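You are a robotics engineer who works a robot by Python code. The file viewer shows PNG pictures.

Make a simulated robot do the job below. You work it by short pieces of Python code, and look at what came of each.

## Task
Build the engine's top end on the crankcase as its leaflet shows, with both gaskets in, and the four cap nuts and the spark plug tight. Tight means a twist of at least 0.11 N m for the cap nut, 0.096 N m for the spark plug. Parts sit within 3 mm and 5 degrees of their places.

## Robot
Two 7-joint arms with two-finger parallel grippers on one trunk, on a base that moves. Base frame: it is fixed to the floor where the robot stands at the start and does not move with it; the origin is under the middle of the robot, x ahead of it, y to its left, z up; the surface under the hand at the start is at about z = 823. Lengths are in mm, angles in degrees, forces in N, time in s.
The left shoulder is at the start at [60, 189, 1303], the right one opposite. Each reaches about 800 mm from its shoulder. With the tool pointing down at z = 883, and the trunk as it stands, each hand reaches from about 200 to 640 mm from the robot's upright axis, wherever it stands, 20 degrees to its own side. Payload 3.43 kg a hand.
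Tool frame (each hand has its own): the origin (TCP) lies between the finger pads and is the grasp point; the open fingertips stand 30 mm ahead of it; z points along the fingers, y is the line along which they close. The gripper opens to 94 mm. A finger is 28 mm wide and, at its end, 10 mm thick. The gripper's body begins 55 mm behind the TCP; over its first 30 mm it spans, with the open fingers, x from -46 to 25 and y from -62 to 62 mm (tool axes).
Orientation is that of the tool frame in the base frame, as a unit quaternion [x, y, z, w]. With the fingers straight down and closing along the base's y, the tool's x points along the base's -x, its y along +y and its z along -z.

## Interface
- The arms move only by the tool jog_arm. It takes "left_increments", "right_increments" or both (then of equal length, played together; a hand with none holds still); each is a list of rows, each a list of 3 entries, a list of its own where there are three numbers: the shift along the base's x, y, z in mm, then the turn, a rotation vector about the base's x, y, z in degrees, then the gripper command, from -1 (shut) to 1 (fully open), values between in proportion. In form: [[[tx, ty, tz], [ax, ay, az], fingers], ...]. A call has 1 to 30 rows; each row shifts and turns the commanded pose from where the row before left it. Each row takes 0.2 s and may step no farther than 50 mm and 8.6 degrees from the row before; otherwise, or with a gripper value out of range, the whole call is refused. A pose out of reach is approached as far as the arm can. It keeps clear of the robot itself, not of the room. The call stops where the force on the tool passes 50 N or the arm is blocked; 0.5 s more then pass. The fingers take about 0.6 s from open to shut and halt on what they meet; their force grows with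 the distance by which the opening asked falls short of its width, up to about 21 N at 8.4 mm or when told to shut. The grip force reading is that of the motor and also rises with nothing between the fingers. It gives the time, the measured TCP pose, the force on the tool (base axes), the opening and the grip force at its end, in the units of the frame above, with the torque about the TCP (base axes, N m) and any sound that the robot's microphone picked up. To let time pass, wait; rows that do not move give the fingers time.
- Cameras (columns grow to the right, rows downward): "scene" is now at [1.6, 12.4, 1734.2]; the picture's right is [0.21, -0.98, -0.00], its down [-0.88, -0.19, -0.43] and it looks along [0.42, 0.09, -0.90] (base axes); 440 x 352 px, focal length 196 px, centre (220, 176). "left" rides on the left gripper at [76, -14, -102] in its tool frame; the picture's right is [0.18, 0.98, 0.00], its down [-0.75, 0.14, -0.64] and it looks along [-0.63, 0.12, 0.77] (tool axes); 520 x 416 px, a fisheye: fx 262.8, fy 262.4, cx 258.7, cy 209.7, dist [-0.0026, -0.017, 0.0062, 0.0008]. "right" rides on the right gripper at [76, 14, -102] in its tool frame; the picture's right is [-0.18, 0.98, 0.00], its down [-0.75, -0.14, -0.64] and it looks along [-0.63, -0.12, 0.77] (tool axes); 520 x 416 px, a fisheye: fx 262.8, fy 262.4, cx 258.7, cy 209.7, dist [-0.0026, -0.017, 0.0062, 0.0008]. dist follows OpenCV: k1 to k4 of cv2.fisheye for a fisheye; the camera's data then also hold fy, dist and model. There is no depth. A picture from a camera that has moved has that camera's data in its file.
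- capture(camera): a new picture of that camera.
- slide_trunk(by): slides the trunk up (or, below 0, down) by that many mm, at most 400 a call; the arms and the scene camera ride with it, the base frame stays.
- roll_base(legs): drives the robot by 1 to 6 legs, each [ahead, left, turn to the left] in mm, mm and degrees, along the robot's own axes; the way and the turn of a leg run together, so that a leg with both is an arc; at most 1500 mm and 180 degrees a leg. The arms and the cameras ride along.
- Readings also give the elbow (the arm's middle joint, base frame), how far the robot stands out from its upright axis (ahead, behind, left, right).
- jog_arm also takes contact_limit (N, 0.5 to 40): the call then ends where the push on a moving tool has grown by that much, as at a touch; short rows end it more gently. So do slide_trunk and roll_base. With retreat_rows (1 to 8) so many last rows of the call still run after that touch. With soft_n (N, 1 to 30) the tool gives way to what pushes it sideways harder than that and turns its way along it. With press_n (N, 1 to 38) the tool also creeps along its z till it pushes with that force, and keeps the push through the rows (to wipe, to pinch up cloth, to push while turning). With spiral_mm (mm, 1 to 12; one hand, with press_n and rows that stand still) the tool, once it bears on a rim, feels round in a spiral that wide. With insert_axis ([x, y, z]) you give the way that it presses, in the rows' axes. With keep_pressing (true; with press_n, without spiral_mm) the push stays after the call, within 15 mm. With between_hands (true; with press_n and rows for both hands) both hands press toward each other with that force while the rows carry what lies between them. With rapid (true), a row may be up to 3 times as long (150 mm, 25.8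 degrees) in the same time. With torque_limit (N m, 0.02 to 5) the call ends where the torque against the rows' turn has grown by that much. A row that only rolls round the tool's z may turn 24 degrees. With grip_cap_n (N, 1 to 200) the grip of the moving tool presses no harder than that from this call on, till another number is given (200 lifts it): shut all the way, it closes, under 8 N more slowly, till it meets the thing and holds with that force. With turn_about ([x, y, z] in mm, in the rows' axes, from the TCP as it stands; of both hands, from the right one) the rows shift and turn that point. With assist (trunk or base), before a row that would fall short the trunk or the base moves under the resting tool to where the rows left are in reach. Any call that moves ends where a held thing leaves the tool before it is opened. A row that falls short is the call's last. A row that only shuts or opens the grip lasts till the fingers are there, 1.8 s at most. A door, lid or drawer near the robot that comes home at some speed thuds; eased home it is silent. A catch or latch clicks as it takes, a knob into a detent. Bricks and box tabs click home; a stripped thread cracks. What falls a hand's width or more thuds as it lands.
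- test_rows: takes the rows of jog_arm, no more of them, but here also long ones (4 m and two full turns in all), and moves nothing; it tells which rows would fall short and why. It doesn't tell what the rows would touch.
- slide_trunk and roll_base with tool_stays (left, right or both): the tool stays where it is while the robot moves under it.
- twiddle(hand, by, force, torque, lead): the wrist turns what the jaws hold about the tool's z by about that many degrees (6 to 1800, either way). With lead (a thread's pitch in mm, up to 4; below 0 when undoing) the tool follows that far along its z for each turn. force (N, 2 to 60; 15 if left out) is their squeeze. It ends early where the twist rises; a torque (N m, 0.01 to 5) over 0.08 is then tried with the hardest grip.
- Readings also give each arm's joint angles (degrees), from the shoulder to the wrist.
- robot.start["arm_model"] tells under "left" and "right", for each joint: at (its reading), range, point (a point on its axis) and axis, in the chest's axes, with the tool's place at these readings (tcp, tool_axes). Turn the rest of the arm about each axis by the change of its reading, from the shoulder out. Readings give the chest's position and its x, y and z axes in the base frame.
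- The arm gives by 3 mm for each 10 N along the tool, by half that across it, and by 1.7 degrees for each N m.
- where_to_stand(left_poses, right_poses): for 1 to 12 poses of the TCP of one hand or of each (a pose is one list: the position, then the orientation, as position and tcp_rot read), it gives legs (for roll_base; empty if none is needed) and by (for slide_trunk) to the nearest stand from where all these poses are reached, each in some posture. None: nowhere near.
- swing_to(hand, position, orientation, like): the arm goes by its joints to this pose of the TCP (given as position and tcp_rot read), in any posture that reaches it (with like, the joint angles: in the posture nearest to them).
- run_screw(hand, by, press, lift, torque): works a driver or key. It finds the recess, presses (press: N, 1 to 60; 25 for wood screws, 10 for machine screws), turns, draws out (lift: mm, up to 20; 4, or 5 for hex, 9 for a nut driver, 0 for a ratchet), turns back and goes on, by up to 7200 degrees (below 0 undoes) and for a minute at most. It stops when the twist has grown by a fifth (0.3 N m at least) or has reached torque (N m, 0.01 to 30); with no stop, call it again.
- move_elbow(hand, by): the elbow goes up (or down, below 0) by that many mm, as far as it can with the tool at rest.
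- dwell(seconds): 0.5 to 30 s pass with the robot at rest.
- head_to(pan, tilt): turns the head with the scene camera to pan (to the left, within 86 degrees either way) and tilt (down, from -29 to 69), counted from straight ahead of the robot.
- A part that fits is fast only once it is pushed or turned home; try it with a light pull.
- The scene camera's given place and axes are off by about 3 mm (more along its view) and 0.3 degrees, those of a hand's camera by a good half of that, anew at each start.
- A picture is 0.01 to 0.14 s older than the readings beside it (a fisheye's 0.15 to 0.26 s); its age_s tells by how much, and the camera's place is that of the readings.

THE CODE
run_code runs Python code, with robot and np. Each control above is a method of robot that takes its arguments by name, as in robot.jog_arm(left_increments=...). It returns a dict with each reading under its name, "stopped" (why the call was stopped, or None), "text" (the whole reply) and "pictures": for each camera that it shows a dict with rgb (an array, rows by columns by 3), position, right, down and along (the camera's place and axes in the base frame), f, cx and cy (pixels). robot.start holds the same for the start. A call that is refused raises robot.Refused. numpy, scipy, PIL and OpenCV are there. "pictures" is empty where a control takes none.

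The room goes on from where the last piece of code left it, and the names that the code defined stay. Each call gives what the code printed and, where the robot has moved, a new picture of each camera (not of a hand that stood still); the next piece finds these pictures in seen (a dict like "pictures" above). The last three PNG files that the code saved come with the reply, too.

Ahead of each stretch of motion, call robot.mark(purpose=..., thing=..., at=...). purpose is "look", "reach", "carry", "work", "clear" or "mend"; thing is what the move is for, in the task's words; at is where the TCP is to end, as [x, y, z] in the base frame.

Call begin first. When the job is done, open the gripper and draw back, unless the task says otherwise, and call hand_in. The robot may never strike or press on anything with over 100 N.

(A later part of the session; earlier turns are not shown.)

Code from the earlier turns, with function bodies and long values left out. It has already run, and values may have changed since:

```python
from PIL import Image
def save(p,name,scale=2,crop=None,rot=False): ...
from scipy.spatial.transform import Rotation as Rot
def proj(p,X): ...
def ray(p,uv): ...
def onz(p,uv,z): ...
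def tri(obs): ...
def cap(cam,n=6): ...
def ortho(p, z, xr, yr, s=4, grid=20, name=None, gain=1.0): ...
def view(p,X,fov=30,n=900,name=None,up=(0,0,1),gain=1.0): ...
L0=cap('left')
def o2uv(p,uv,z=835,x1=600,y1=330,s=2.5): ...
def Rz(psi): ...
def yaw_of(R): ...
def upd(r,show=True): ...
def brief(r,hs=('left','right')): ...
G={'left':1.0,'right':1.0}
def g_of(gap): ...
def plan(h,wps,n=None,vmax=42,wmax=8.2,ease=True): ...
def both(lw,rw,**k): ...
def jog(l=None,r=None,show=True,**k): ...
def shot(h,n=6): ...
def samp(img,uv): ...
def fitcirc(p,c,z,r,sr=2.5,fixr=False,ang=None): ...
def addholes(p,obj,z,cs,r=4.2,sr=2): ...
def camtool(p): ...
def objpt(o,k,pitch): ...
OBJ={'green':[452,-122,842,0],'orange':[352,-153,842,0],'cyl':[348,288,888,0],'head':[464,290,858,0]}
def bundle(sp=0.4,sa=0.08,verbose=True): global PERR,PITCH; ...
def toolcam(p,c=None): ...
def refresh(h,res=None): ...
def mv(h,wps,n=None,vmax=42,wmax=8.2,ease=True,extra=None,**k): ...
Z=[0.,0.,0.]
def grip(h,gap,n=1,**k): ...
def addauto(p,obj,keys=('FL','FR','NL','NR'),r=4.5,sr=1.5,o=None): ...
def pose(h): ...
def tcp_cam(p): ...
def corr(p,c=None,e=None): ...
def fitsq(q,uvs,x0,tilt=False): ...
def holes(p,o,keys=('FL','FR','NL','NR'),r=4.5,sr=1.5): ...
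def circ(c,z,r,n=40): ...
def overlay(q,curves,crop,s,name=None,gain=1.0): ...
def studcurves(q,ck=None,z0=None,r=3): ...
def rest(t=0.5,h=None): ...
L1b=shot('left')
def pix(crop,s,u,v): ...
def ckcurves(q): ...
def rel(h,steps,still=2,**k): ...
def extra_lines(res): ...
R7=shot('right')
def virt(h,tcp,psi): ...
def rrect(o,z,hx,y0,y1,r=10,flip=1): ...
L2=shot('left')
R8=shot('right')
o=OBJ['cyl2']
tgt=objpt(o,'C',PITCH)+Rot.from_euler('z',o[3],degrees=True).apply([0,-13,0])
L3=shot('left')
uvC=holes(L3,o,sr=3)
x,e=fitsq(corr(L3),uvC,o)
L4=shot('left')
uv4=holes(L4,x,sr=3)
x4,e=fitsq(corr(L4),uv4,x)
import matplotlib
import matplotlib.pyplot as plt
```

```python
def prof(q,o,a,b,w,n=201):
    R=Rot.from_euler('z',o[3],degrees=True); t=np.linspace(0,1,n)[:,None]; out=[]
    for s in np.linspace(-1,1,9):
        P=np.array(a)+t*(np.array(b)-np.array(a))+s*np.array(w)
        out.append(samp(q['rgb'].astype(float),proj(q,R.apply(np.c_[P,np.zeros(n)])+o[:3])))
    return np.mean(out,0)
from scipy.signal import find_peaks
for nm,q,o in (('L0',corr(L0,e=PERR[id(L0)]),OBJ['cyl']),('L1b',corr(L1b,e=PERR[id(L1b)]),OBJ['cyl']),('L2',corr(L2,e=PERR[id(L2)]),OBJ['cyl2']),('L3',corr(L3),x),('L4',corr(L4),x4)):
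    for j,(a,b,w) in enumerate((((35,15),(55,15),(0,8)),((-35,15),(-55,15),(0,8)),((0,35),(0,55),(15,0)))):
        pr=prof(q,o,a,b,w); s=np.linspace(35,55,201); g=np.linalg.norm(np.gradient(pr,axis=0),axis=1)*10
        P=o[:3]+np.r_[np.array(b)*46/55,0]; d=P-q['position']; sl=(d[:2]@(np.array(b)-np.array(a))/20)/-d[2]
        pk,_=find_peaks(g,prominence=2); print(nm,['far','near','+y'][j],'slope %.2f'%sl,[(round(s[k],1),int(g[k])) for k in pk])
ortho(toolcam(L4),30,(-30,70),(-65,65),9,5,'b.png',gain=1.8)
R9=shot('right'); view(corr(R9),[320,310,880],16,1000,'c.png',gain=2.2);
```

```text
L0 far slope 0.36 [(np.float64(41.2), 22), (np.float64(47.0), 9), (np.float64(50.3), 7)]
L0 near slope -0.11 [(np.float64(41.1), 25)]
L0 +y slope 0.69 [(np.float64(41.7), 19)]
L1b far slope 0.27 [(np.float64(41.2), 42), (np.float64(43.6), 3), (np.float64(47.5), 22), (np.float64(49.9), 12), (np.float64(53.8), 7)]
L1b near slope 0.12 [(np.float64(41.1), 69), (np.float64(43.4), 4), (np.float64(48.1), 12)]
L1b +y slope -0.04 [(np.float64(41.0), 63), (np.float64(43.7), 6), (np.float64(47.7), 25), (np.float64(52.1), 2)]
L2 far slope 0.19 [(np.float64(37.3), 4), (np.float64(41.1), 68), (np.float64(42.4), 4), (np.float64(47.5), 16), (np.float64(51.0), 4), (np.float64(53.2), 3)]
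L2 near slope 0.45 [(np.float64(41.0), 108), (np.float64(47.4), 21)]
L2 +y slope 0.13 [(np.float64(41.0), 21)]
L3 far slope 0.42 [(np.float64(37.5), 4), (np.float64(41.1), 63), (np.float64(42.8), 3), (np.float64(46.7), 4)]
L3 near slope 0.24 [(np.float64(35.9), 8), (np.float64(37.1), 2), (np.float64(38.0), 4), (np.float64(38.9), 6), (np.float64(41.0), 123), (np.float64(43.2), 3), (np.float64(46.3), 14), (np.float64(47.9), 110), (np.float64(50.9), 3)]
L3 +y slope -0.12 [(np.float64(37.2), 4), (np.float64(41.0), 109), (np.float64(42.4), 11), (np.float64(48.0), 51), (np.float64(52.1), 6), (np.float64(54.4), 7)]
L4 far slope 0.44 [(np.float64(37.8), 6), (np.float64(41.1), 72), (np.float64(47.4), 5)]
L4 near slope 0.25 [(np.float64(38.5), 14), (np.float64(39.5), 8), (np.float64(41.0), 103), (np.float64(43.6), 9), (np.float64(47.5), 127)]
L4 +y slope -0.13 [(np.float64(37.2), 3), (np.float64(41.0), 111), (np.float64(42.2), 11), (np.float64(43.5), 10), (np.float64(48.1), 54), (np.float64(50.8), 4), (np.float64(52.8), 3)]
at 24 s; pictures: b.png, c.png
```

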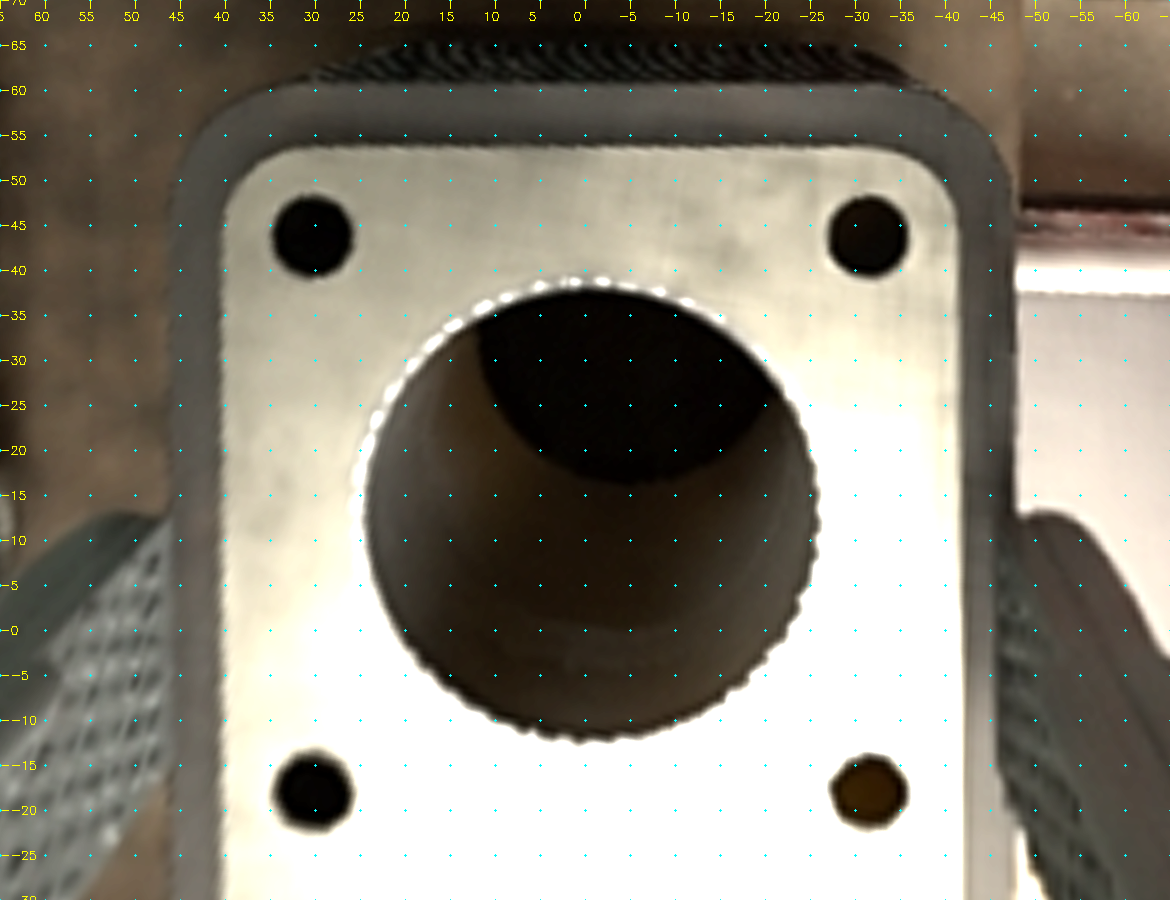

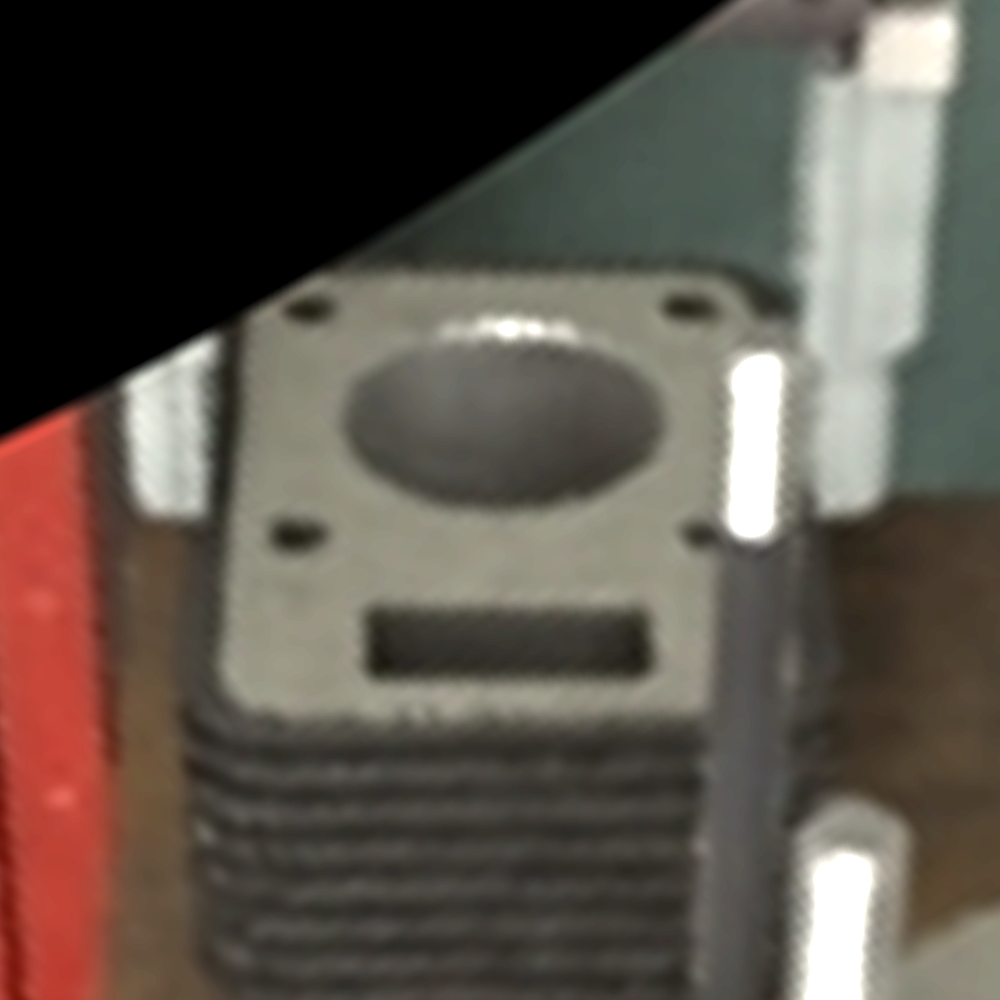

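```python
res=rel('left',[(-1.0,0,0.8,0,1.0),(0,0,0),(0,0,-2),(0,0,-2),(0,0,-2),(0,0,-3),(0,0,-3),(0,0,-4)],still=0,contact_limit=2.5)
rest(.5,'left')
L5=shot('left'); uv5=holes(L5,x4,sr=3); x5,e=fitsq(corr(L5),uv5,x4); print(x5,e,x5[:3]-tcp_cam(L5))
ortho(toolcam(L5),30,(-30,70),(-65,65),9,5,'b.png',gain=1.8)
R9=shot('right'); view(corr(R9),[320,310,880],16,1000,'c.png',gain=2.2);
```

```text
t 25.3 stopped: stopped in row 4 (left hand): the force on the tool changed by as much as was asked; the commanded pose now lies on the row's line, as far along as the tool got
  left [317.2, 313.4, 917.2] yaw -91.5 lean [ 0.08 -0.08] F [0.8, -0.4, -0.6] T [-0.02, 0.01, -0.01] gap 93.8 gf 0.1
   cam-tcp [317.7  314.12 917.43] meanF None
   >> stopped in row 4 (left hand): the force on the tool changed by as much as was asked; the commanded pose now lies on the row's line, as far along as the tool got
t 25.8 stopped: None
  left [317.2, 313.3, 917.2] yaw -91.5 lean [ 0.08 -0.08] F [0.2, 0.2, -0.3] T [0.04, 0.02, 0.01] gap 93.8 gf 0.2
   cam-tcp [317.7  314.12 917.43] meanF [-0.06, 0.3, 0.34]
FL [351.26 356.37   4.64] | FR [349.67 293.58   4.51] | NL [288.54 357.8    4.64] | NR [287.   295.1    4.53] | 
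[318.94561221 326.5346831  886.92060188  -1.38691843] 0.08292251368834513 [  1.49403009  12.8235553  -30.39258091]
at 26 s; pictures: scene, left, b.png, c.png
```

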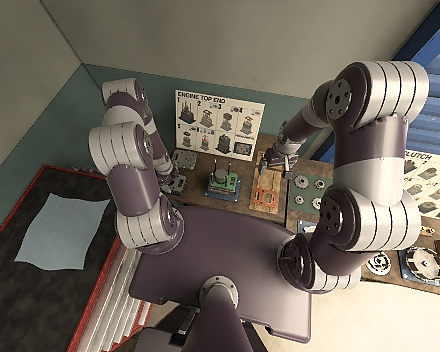

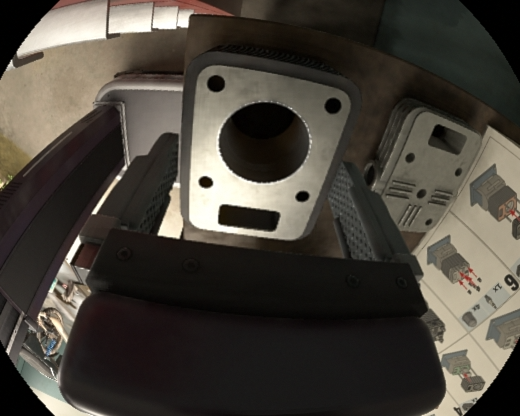

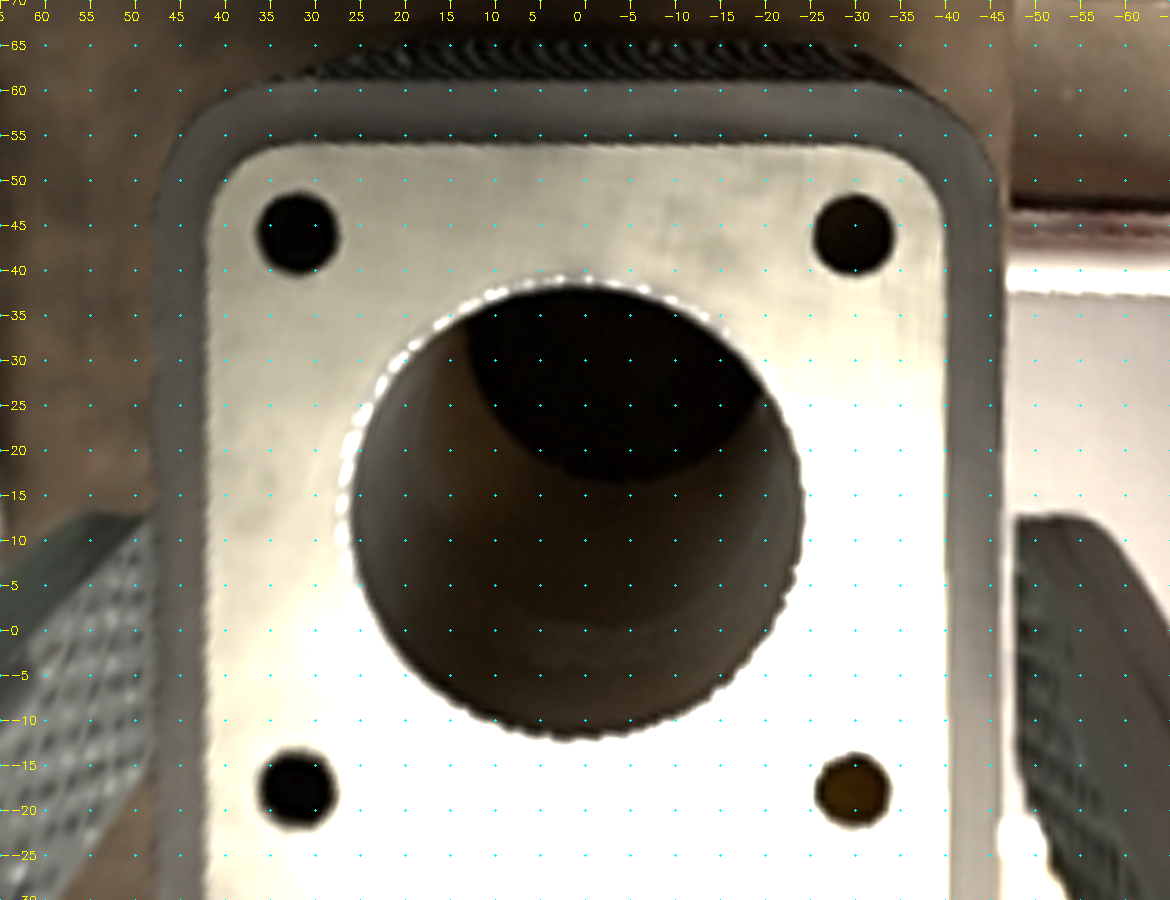

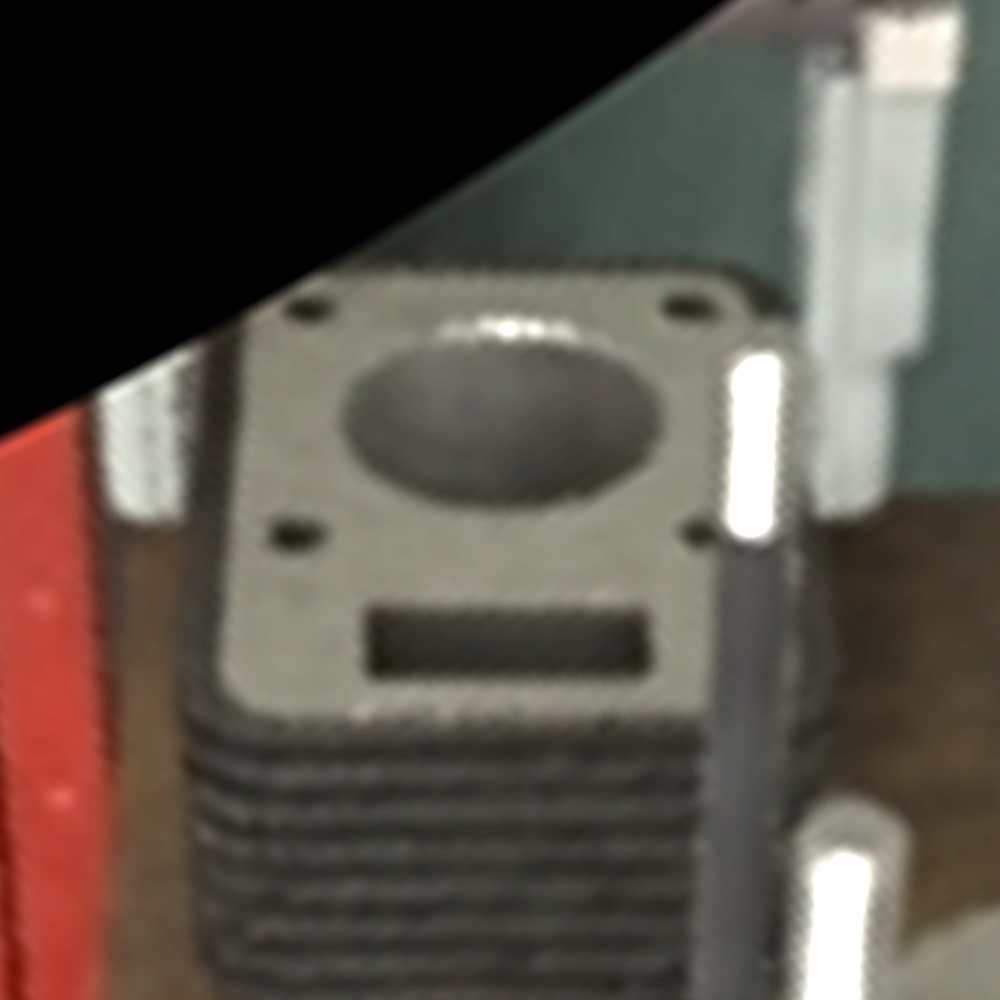

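```python
def edges(q,o,a,b,w):
    pr=prof(q,o,a,b,w); L=np.linalg.norm(np.array(b)-a); u=(np.array(b)-a)/L; s=np.array(a)@u+np.linspace(0,L,201); g=np.linalg.norm(np.gradient(pr,axis=0),axis=1)*200/L
    P=o[:3]+np.r_[(np.array(a)+b)/2,0]; d=P-q['position']; sl=(d[:2]@u)/-d[2]
    pk,_=find_peaks(g,prominence=2.5); return 'slope %.2f '%sl+str([(float(round(s[k],1)),int(g[k])) for k in pk])
V={'L0':corr(L0,e=PERR[id(L0)]),'L1b':corr(L1b,e=PERR[id(L1b)]),'L2':corr(L2,e=PERR[id(L2)]),'L5':corr(L5)}
for nm,o in(('L0',OBJ['cyl']),('L1b',OBJ['cyl']),('L2',OBJ['cyl2']),('L5',x5)): print('cyl slot end',nm,edges(V[nm],o,(0,-20),(0,-85),(10,0)))
oh=OBJ['head']
for nm in V:
    print(nm,'near',edges(V[nm],oh,(-35,25),(-60,25),(0,6))); print(nm,'far',edges(V[nm],oh,(35,25),(60,25),(0,6)))
    print(nm,'-y end',edges(V[nm],oh,(18,-35),(18,-60),(4,0))); print(nm,'slot end',edges(V[nm],oh,(0,40),(0,85),(8,0)))
A=[ortho(V[k],oh[2],(405,535),(230,385),5,10,gain=1.5) for k in('L1b','L2','L5')]+[ortho(corr(R8),oh[2],(405,535),(230,385),5,10,gain=1.8)]
Image.fromarray(np.vstack([np.hstack(A[:2]),np.hstack(A[2:])])).save('a.png')
view(corr(R9),[470,300,845],18,1000,'b.png',gain=2.2);
view(corr(L5),[470,300,845],40,1000,'c.png',gain=2.2);
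```

```text
cyl slot end L0 slope -0.43 [(24.2, 30), (46.3, 27), (65.2, 39), (72.3, 22)]
cyl slot end L1b slope 0.45 [(24.9, 69), (31.4, 3), (37.9, 4), (46.3, 95), (65.8, 97), (72.6, 97)]
cyl slot end L2 slope 0.55 [(25.5, 94), (37.2, 6), (44.0, 9), (46.3, 177), (65.8, 197), (72.0, 149), (74.3, 7), (77.2, 2)]
cyl slot end L5 slope 0.87 [(25.2, 140), (27.5, 9), (30.4, 4), (41.8, 3), (46.3, 174), (65.8, 136), (72.3, 109), (75.2, 3), (80.1, 3)]
L0 near slope -0.39 [(40.6, 6), (45.1, 3), (49.8, 16), (57.1, 8)]
L0 far slope 0.62 [(38.2, 3)]
L0 -y end slope -0.42 [(39.6, 4), (45.4, 5), (49.8, 8), (55.2, 7)]
L0 slot end slope 0.69 [(46.3, 8), (64.3, 4), (72.6, 16)]
L1b near slope -0.34 [(40.8, 22), (43.0, 10), (49.2, 33), (53.9, 21)]
L1b far slope 0.69 [(40.8, 6), (46.5, 31), (54.8, 39)]
L1b -y end slope 0.37 [(40.2, 3), (47.2, 30)]
L1b slot end slope 0.04 [(46.5, 56), (65.0, 39), (73.8, 36)]
L2 near slope -0.48 [(40.9, 46), (42.5, 21), (46.5, 8), (49.5, 59), (51.4, 11), (52.9, 16), (54.4, 3), (55.6, 6), (57.0, 4), (58.6, 16)]
L2 far slope 1.02 [(40.9, 6), (44.9, 5), (47.4, 22), (54.0, 14), (56.2, 20)]
L2 -y end slope 0.61 [(40.5, 4), (43.6, 3), (46.5, 30), (52.6, 2)]
L2 slot end slope 0.02 [(46.1, 65), (50.4, 7), (65.4, 56), (72.0, 53), (73.8, 28)]
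L5 near slope -0.71 [(36.4, 18), (42.0, 42), (44.0, 25), (49.5, 18), (51.4, 63), (54.4, 13), (56.0, 22), (58.6, 6)]
L5 far slope 1.28 [(39.9, 4), (43.9, 17), (47.5, 11), (50.2, 14), (58.1, 19)]
L5 -y end slope 0.87 [(40.4, 3), (46.0, 24)]
L5 slot end slope -0.20 [(46.3, 60), (55.1, 5), (60.9, 4), (64.1, 3), (66.1, 60), (72.4, 60), (74.6, 16), (76.2, 3), (77.6, 16), (79.6, 4)]
at 26 s; pictures: a.png, b.png, c.png
```

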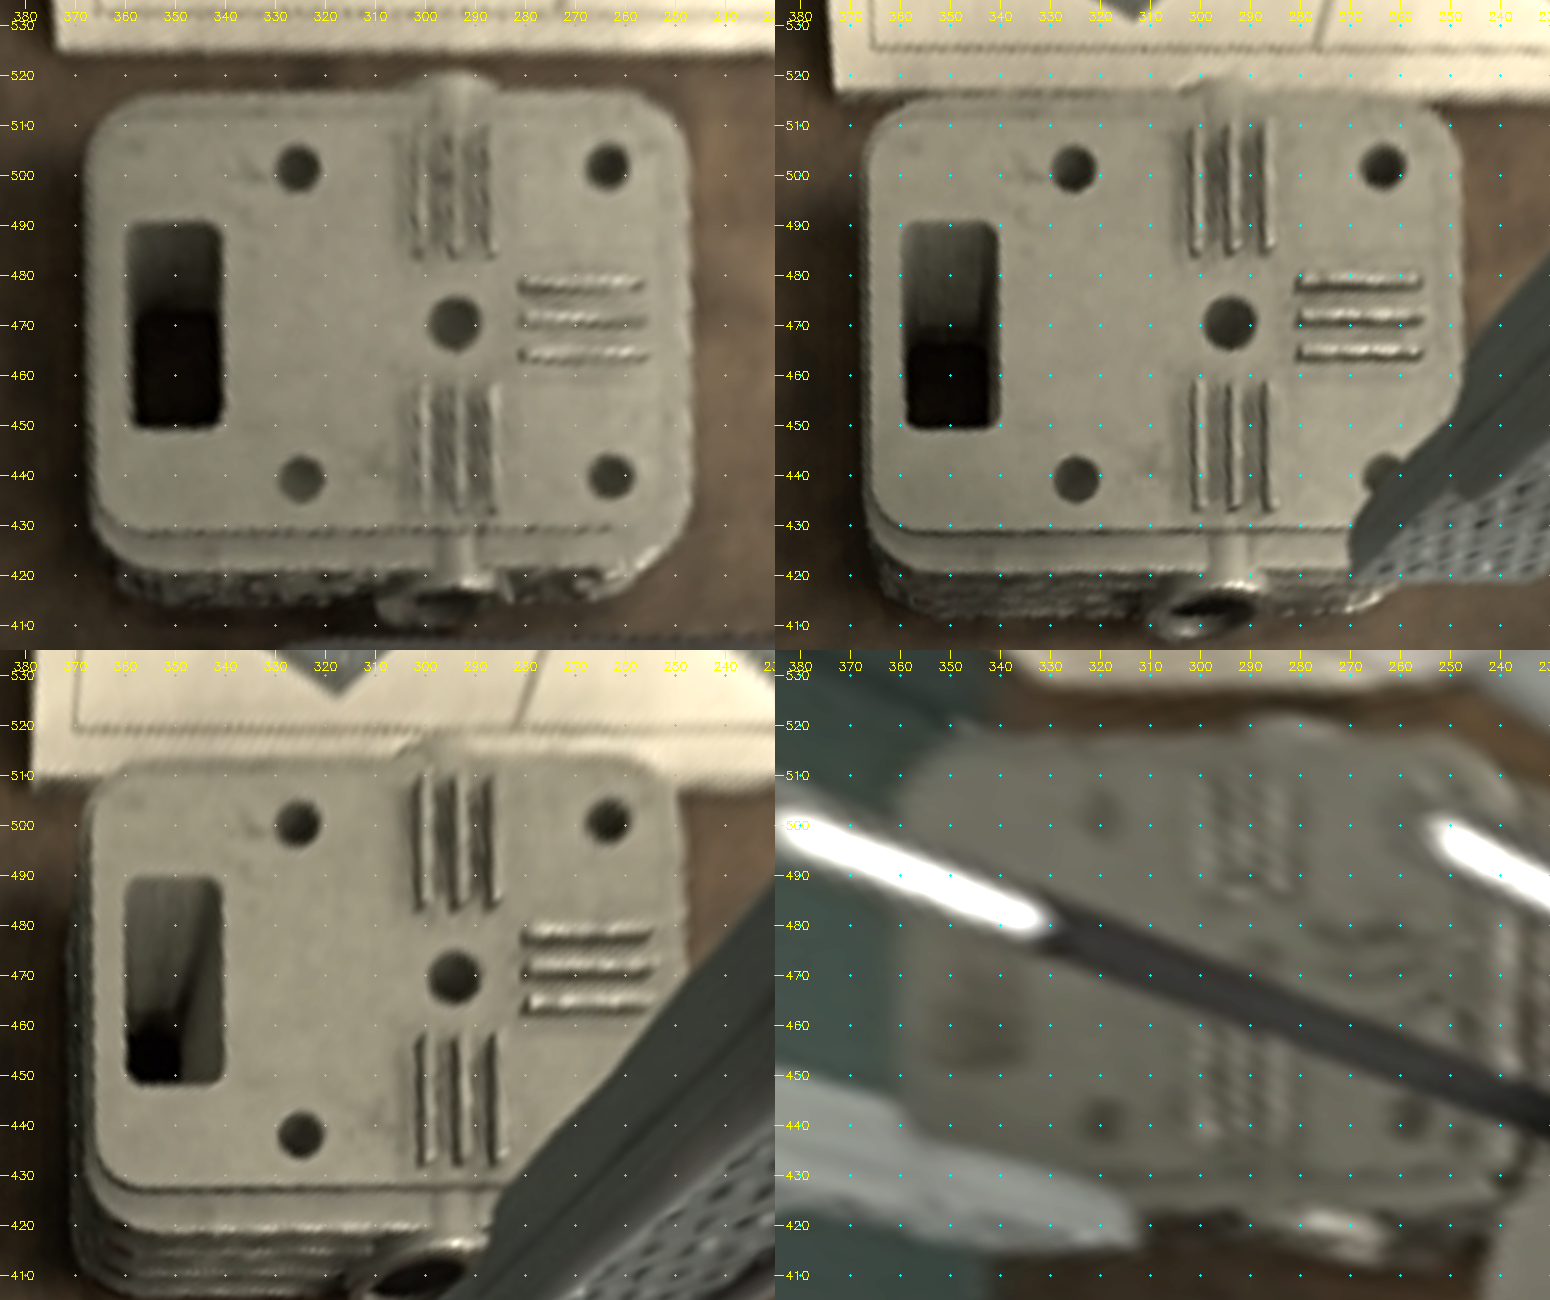

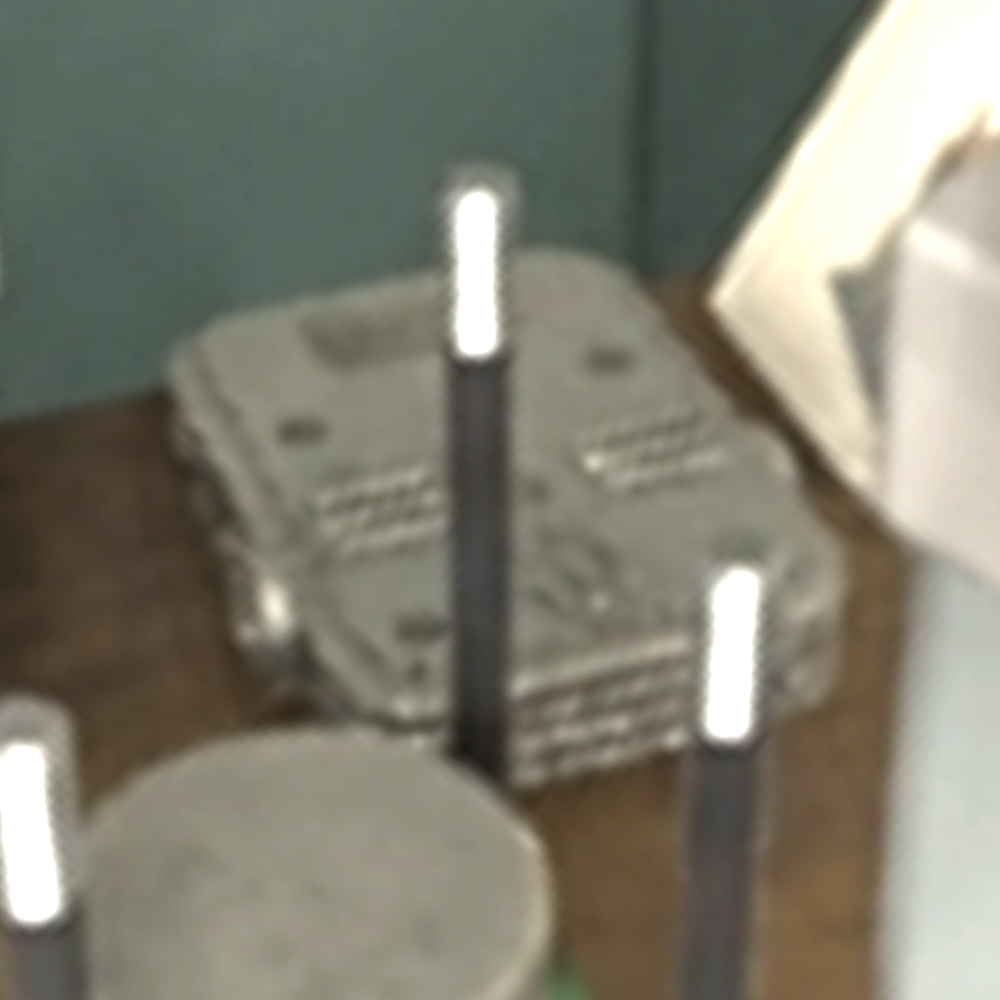

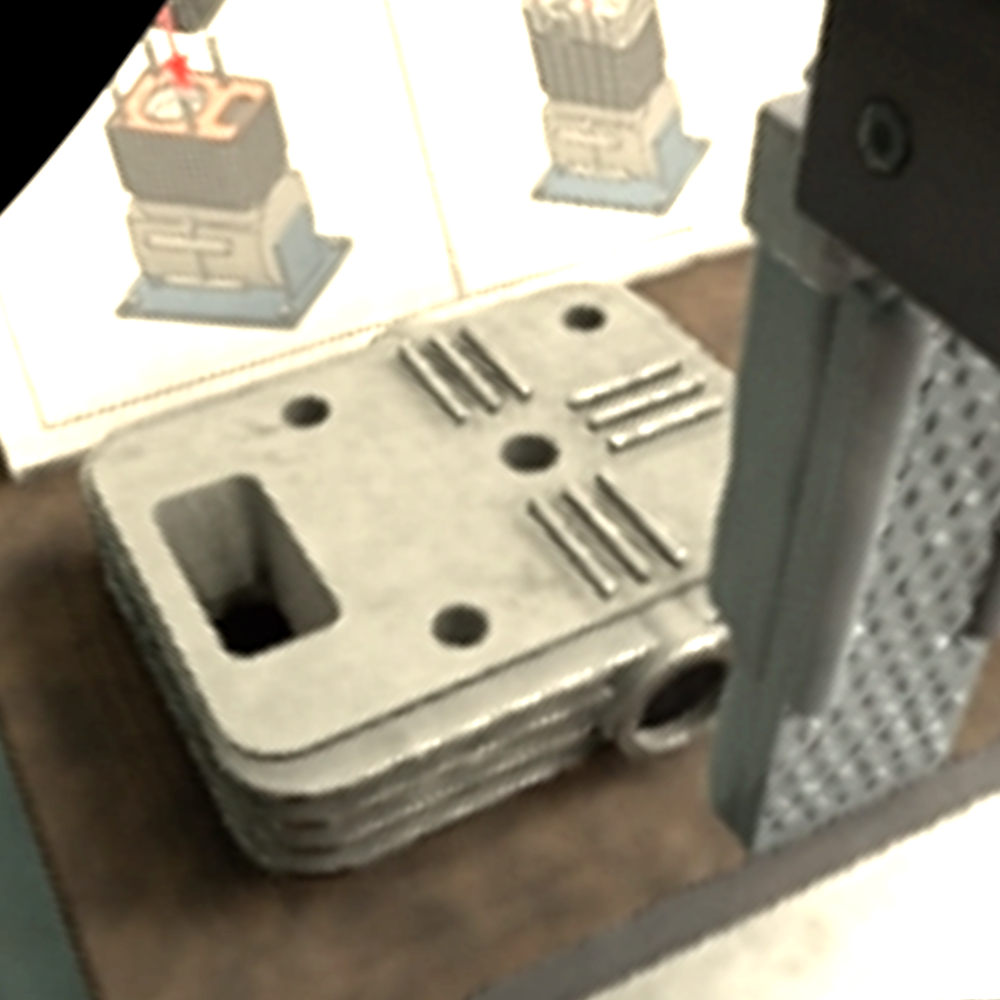

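```python
oc=np.array([319.4,326.3,886.3,-1.45])
tg=objpt(oc,'C',PITCH)+Rot.from_euler('z',oc[3],degrees=True).apply([0,-47.5,0]); print(tg)
l,r=both([([317.5,310,927],-84,g_of(92)),([tg[0],tg[1],925],oc[3],g_of(66))],[([362,-132,1000],-45,None),([354,-140,888],-90.15,None)],vmax=36)
l+= [[Z,Z,l[-1][2]]]*2; r+=[[Z,Z,r[-1][2]]]*2
t=robot.test_rows(left_increments=l,right_increments=r)['text']; print(len(l),t)
if 'every row' in t:
    robot.mark(purpose='mend',thing='cylinder',at=[float(tg[0]),float(tg[1]),925])
    jog(l,r)
    L6=shot('left'); R10=shot('right'); print(tcp_cam(L6),tcp_cam(R10))
    ortho(corr(L6),886.3,(255,385),(215,385),6,10,name='a.png',gain=1.2)
    ortho(corr(R10),836.7,(290,420),(-215,-65),6,10,name='b.png');
```

```text
[318.19803279 278.81521007 886.3       ]
17 every row is in reach
t 29.3 stopped: None
  left [318.9, 278.0, 923.4] yaw -1.5 lean [-0.11  0.23] F [-0.4, 0.0, 0.0] T [0.0, 0.01, -0.02] gap 66.0 gf 0.2
  right [353.4, -139.1, 888.0] yaw -90.5 lean [0.   0.16] F [-0.1, -0.3, -0.2] T [0.01, 0.0, 0.01] gap 90.3 gf 0.1
[318.51974786 278.31519256 923.90036064] [ 352.5283813  -138.94480614  888.14279377]
at 29 s; pictures: scene, right, left, a.png, b.png
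```

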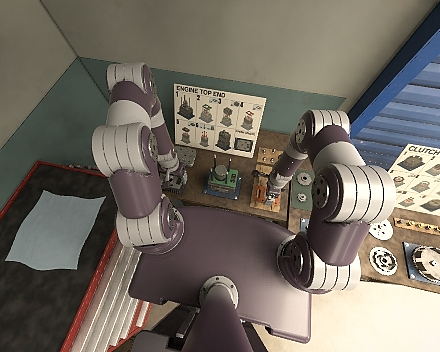

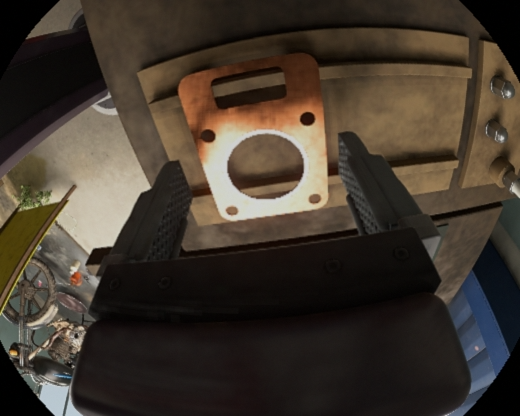

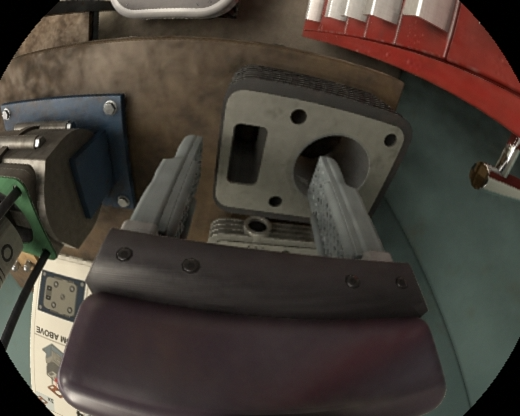

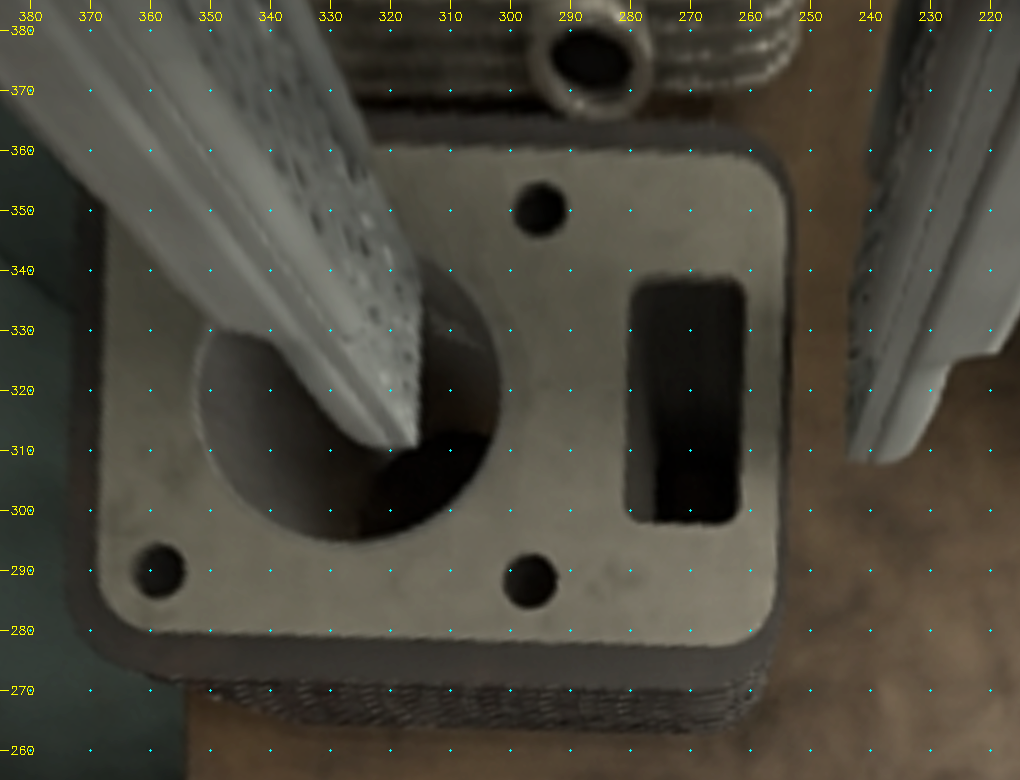

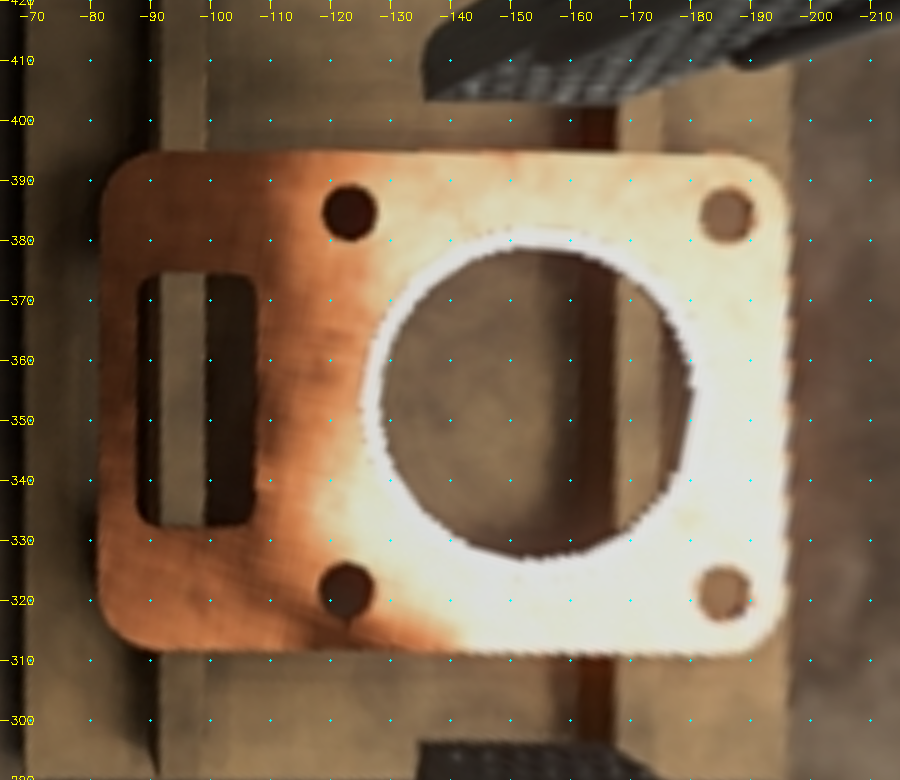

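```python
addauto(R10,'orange',sr=2); addauto(L6,'cyl2',('FR','NL','NR'),sr=2)
for p in (L3,L4,L5): addauto(p,'cyl2',sr=2.5)
for p in (L3,L5): addauto(p,'head',('FL','NL','C'),sr=3)
bundle(0.7,0.08)
def cq(p): return corr(p,e=PERR.get(id(p)))
for z in(979,981,983):
    print(z,[fitcirc(corr(p),[365.4,86.5],z,24,1.5,ang=a)[0].round(2).tolist() for p,a in((R7,np.arange(-20,200,7.)),(L0,np.arange(-100,100,7.)),(R8,np.arange(20,160,7.)))])
q=cq(L5); o=OBJ['cyl2']
overlay(q,[(circ(o,z,25.3),c) for z,c in((o[2],(255,0,0)),(824,(0,255,255)),(820,(255,255,0)))],(205,85,325,195),8,'a.png',4)
q=corr(R7); overlay(q,[(circ([365.2,85.6],z,24),c) for z,c in((981,(255,0,0)),)]+studcurves(q),(130,90,400,270),4,'b.png',1.5);
```

```text
orange FL [ 384.55 -123.26    4.63] | orange FR [ 384.09 -186.15    4.62] | orange NL [ 321.68 -122.71    4.7 ] | orange NR [ 321.06 -185.62    4.54] | 
cyl2 FR [350.17 295.07   4.46] | cyl2 NL [289.86 358.6    4.47] | cyl2 NR [288.17 296.71   4.54] | 
cyl2 FL [350.97 356.82   4.57] | cyl2 FR [349.27 294.77   4.45] | cyl2 NL [288.77 358.32   4.59] | cyl2 NR [287.14 296.29   4.47] | 
cyl2 FL [351.37 356.15   4.52] | cyl2 FR [349.7  294.66   4.44] | cyl2 NL [289.9  357.72   4.52] | cyl2 NR [288.22 296.36   4.46] | 
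cyl2 FL [350.92 356.62   4.61] | cyl2 FR [349.34 294.3    4.47] | cyl2 NL [288.66 358.04   4.6 ] | cyl2 NR [287.13 295.81   4.51] | 
head FL [499.51 325.67   4.38] | head NL [437.65 325.1    4.48] | head C [468.88 294.39   5.2 ] | 
head FL [500.18 325.46   4.39] | head NL [437.98 324.9    4.5 ] | head C [469.4  294.21   5.2 ] | 
cost 20.307416874862163 rms px 0.07265896842402124 pitch 61.97 0.13
left [ 0.46 -0.02 -1.31 -0.22 -0.12  0.07] [0.56 0.54 1.27 0.08 0.08 0.1 ]
right [-0.94 -0.75  1.32  0.03  0.03  0.04] [0.49 0.48 1.27 0.09 0.09 0.1 ]
green [ 4.5514e+02 -1.2244e+02  8.3710e+02  9.0000e-02] [0.6  0.49 1.51 0.39]
orange [ 3.5370e+02 -1.5355e+02  8.3727e+02 -2.5000e-01] [0.43 0.42 1.37 0.13]
cyl [3.5052e+02 2.9159e+02 8.8630e+02 5.4000e-01] [0.48 0.47 1.37 0.15]
head [4.6984e+02 2.9448e+02 8.5455e+02 5.6000e-01] [0.53 0.51 1.39 0.14]
tip [ 3.65020e+02  8.71300e+01  1.03672e+03 -9.00000e-02] [0.39 0.38 1.33 0.12]
base [3.6517e+02 8.6980e+01 9.2490e+02 3.0000e-02] [0.37 0.37 1.39 0.2 ]
cyl2 [319.65 326.73 886.5   -1.43] [0.48 0.49 1.33 0.11]
[[-0.28  0.4   0.11  0.05  0.02 -0.  ]
 [ 0.01  0.04  0.12 -0.02 -0.02 -0.  ]
 [-1.   -0.08 -0.34 -0.01  0.06 -0.01]
 [ 0.18  0.14  0.36  0.01  0.02 -0.04]
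 [ 0.14 -0.03 -0.01 -0.02  0.01 -0.01]
 [-0.02 -0.08  0.2   0.01  0.   -0.02]
 [-0.24 -0.22  0.32 -0.01  0.03  0.01]
 [ 0.11 -0.16 -1.22  0.02  0.01  0.08]
 [ 0.07 -0.16  0.1  -0.    0.    0.01]
 [ 0.48 -0.27 -0.23 -0.01 -0.06  0.01]
 [-0.25  0.62  1.03 -0.01  0.01  0.03]
 [ 0.7  -0.13 -0.57  0.   -0.02 -0.06]]
979 [[364.72, 86.36, 24.68], [365.39, 86.16, 24.56], [365.67, 84.09, 25.39]]
981 [[364.47, 84.79, 24.22], [364.67, 86.08, 24.39], [365.1, 82.16, 25.16]]
983 [[364.64, 84.42, 22.82], [363.95, 86.0, 24.22], [364.64, 85.63, 24.14]]
at 29 s; pictures: a.png, b.png
```

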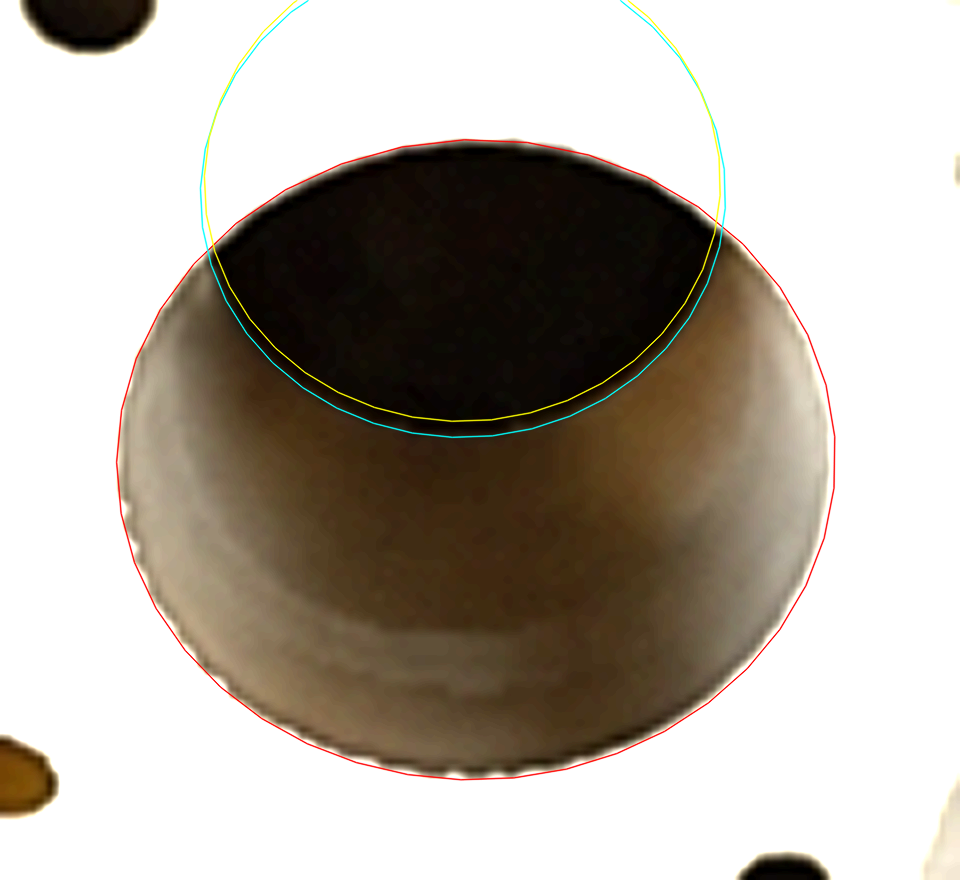

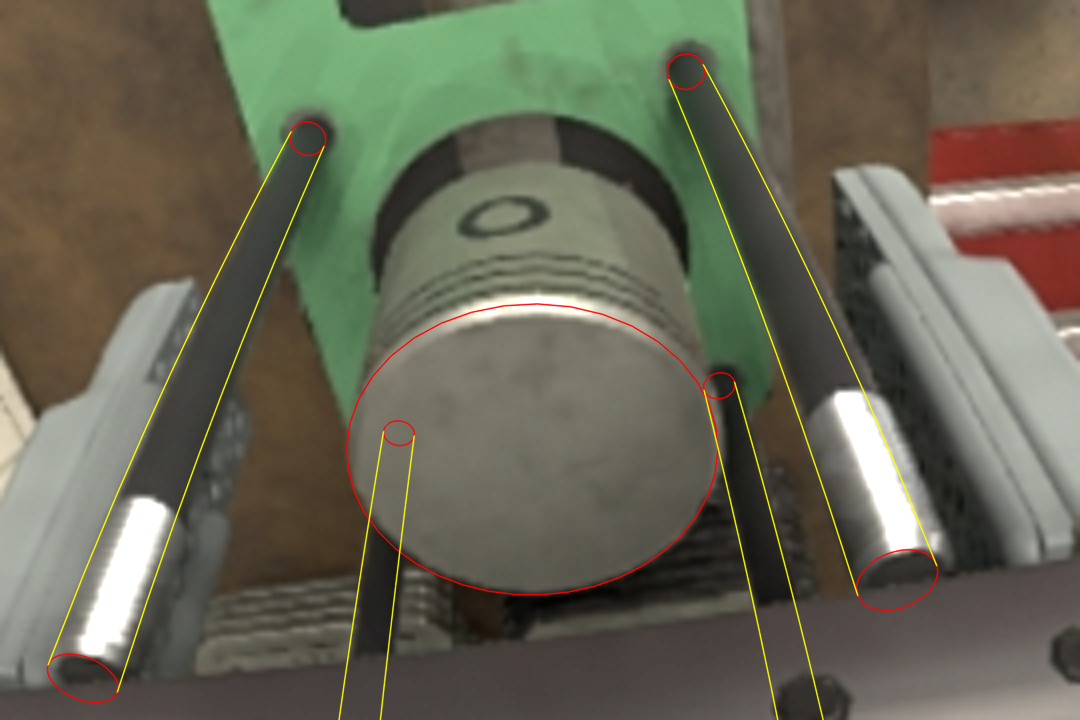

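```python
robot.mark(purpose='reach',thing='cylinder',at=[318.5,279,908.5])
res=rel('left',[(0,0.8,-6),(0,0,-5),(0,0,-4.5)],still=0,contact_limit=3)
if not res['stopped']:
    grip('left',None,n=2,grip_cap_n=200)
    L7=shot('left'); uv7=holes(L7,OBJ['cyl2'],('FR','NL','NR'),sr=3); x7,e=fitsq(corr(L7),uv7,OBJ['cyl2']); print(x7,e,x7[:3]-tcp_cam(L7))
    save(L7,'a.png',3,(100,20,460,280))
```

```text
t 30.4 stopped: None
  left [321.3, 279.3, 909.1] yaw -1.6 lean [-0.11  0.23] F [0.0, 0.5, 0.5] T [-0.01, -0.04, 0.0] gap 66.0 gf 0.0
   cam-tcp [319.96 278.48 910.  ] meanF None
t 31.1 stopped: None
  left [320.8, 279.5, 909.3] yaw -1.6 lean [-0.11  0.  ] F [-2.4, 0.5, 0.1] T [0.43, 0.1, 0.06] gap 51.8 gf 21.4
FR [352.01 295.57   4.43] | NL [292.19 360.42   4.59] | NR [289.8  298.08   4.6 ] | 
[321.64004045 327.61053132 887.30563011  -2.26110916] 0.08067957513719648 [  1.46102801  48.7256375  -22.46829088]
at 31 s; pictures: scene, left, a.png
```

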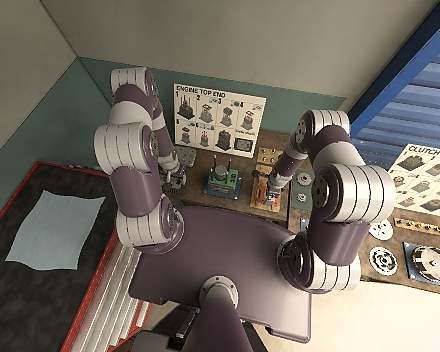

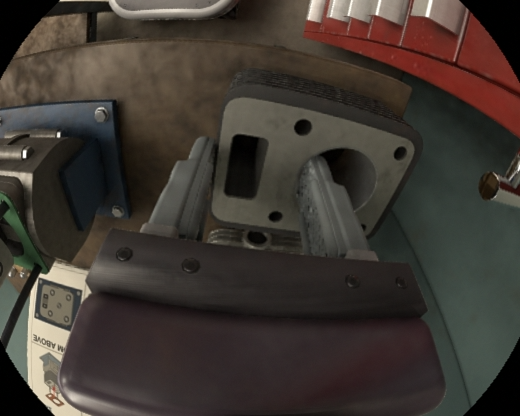

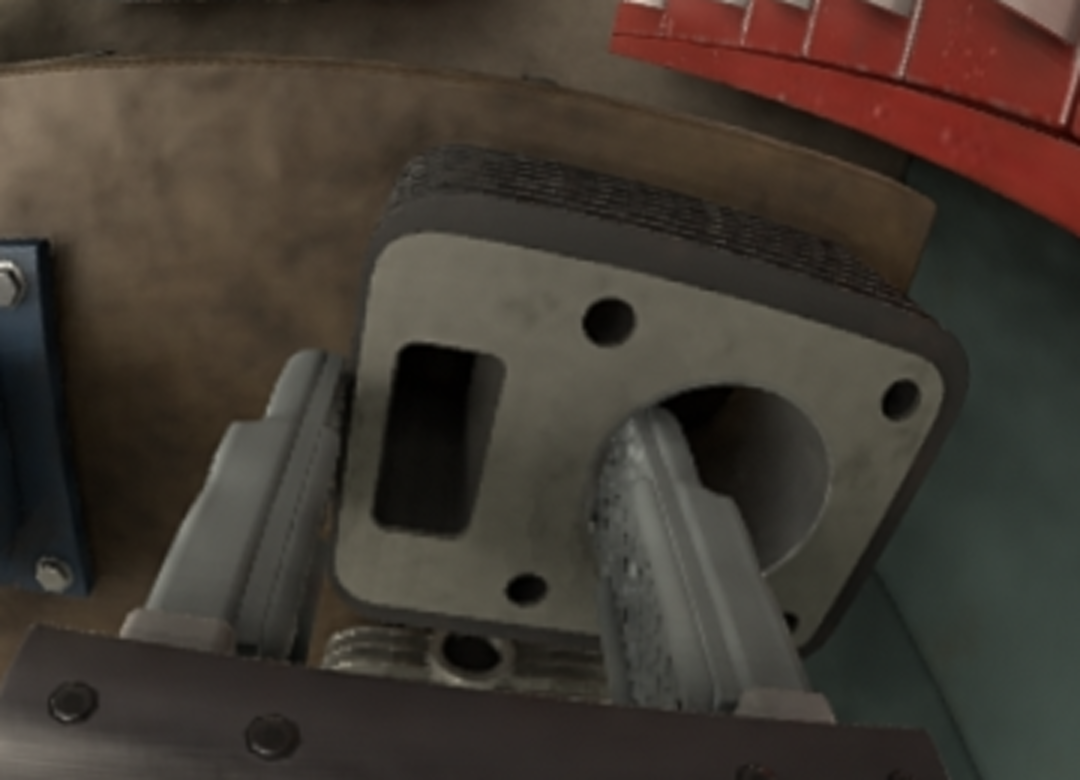

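```python
robot.mark(purpose='carry',thing='cylinder',at=[321,279,920])
res=rel('left',[(0,0,2),(0,0,4),(0,0,4)],still=3)
L8=shot('left'); o8=x7+np.r_[tcp_cam(L8)-tcp_cam(L7),0]; uv8=holes(L8,o8,('FR','NL','NR'),sr=4); x8,e=fitsq(corr(L8),uv8,o8); print(x8,e,x8[:3]-tcp_cam(L8))
print({k:(uv8[k]-uv7[k]).round(2) for k in uv8})
save(L8,'a.png',3,(100,20,460,280))
```

```text
t 33.2 stopped: None
  left [319.4, 280.3, 917.2] yaw -1.6 lean [-0.23 -0.11] F [0.1, 0.7, -12.3] T [-0.45, 0.02, 0.01] gap 51.8 gf 21.2
   cam-tcp [320.35 279.37 917.37] meanF [-0.07, 0.07, -12.38]
FR [351.04 295.69   4.39] | NL [291.62 359.64   4.51] | NR [289.5  298.23   4.54] | 
[321.80609565 328.08540545 894.11990403  -2.15282465] 0.20001660074592564 [  1.9307467   48.25122512 -23.16531109]
{'FR': array([ 0.07, -0.37]), 'NL': array([-0.34, -0.47]), 'NR': array([-0.12, -0.05])}
at 33 s; pictures: scene, left, a.png
```

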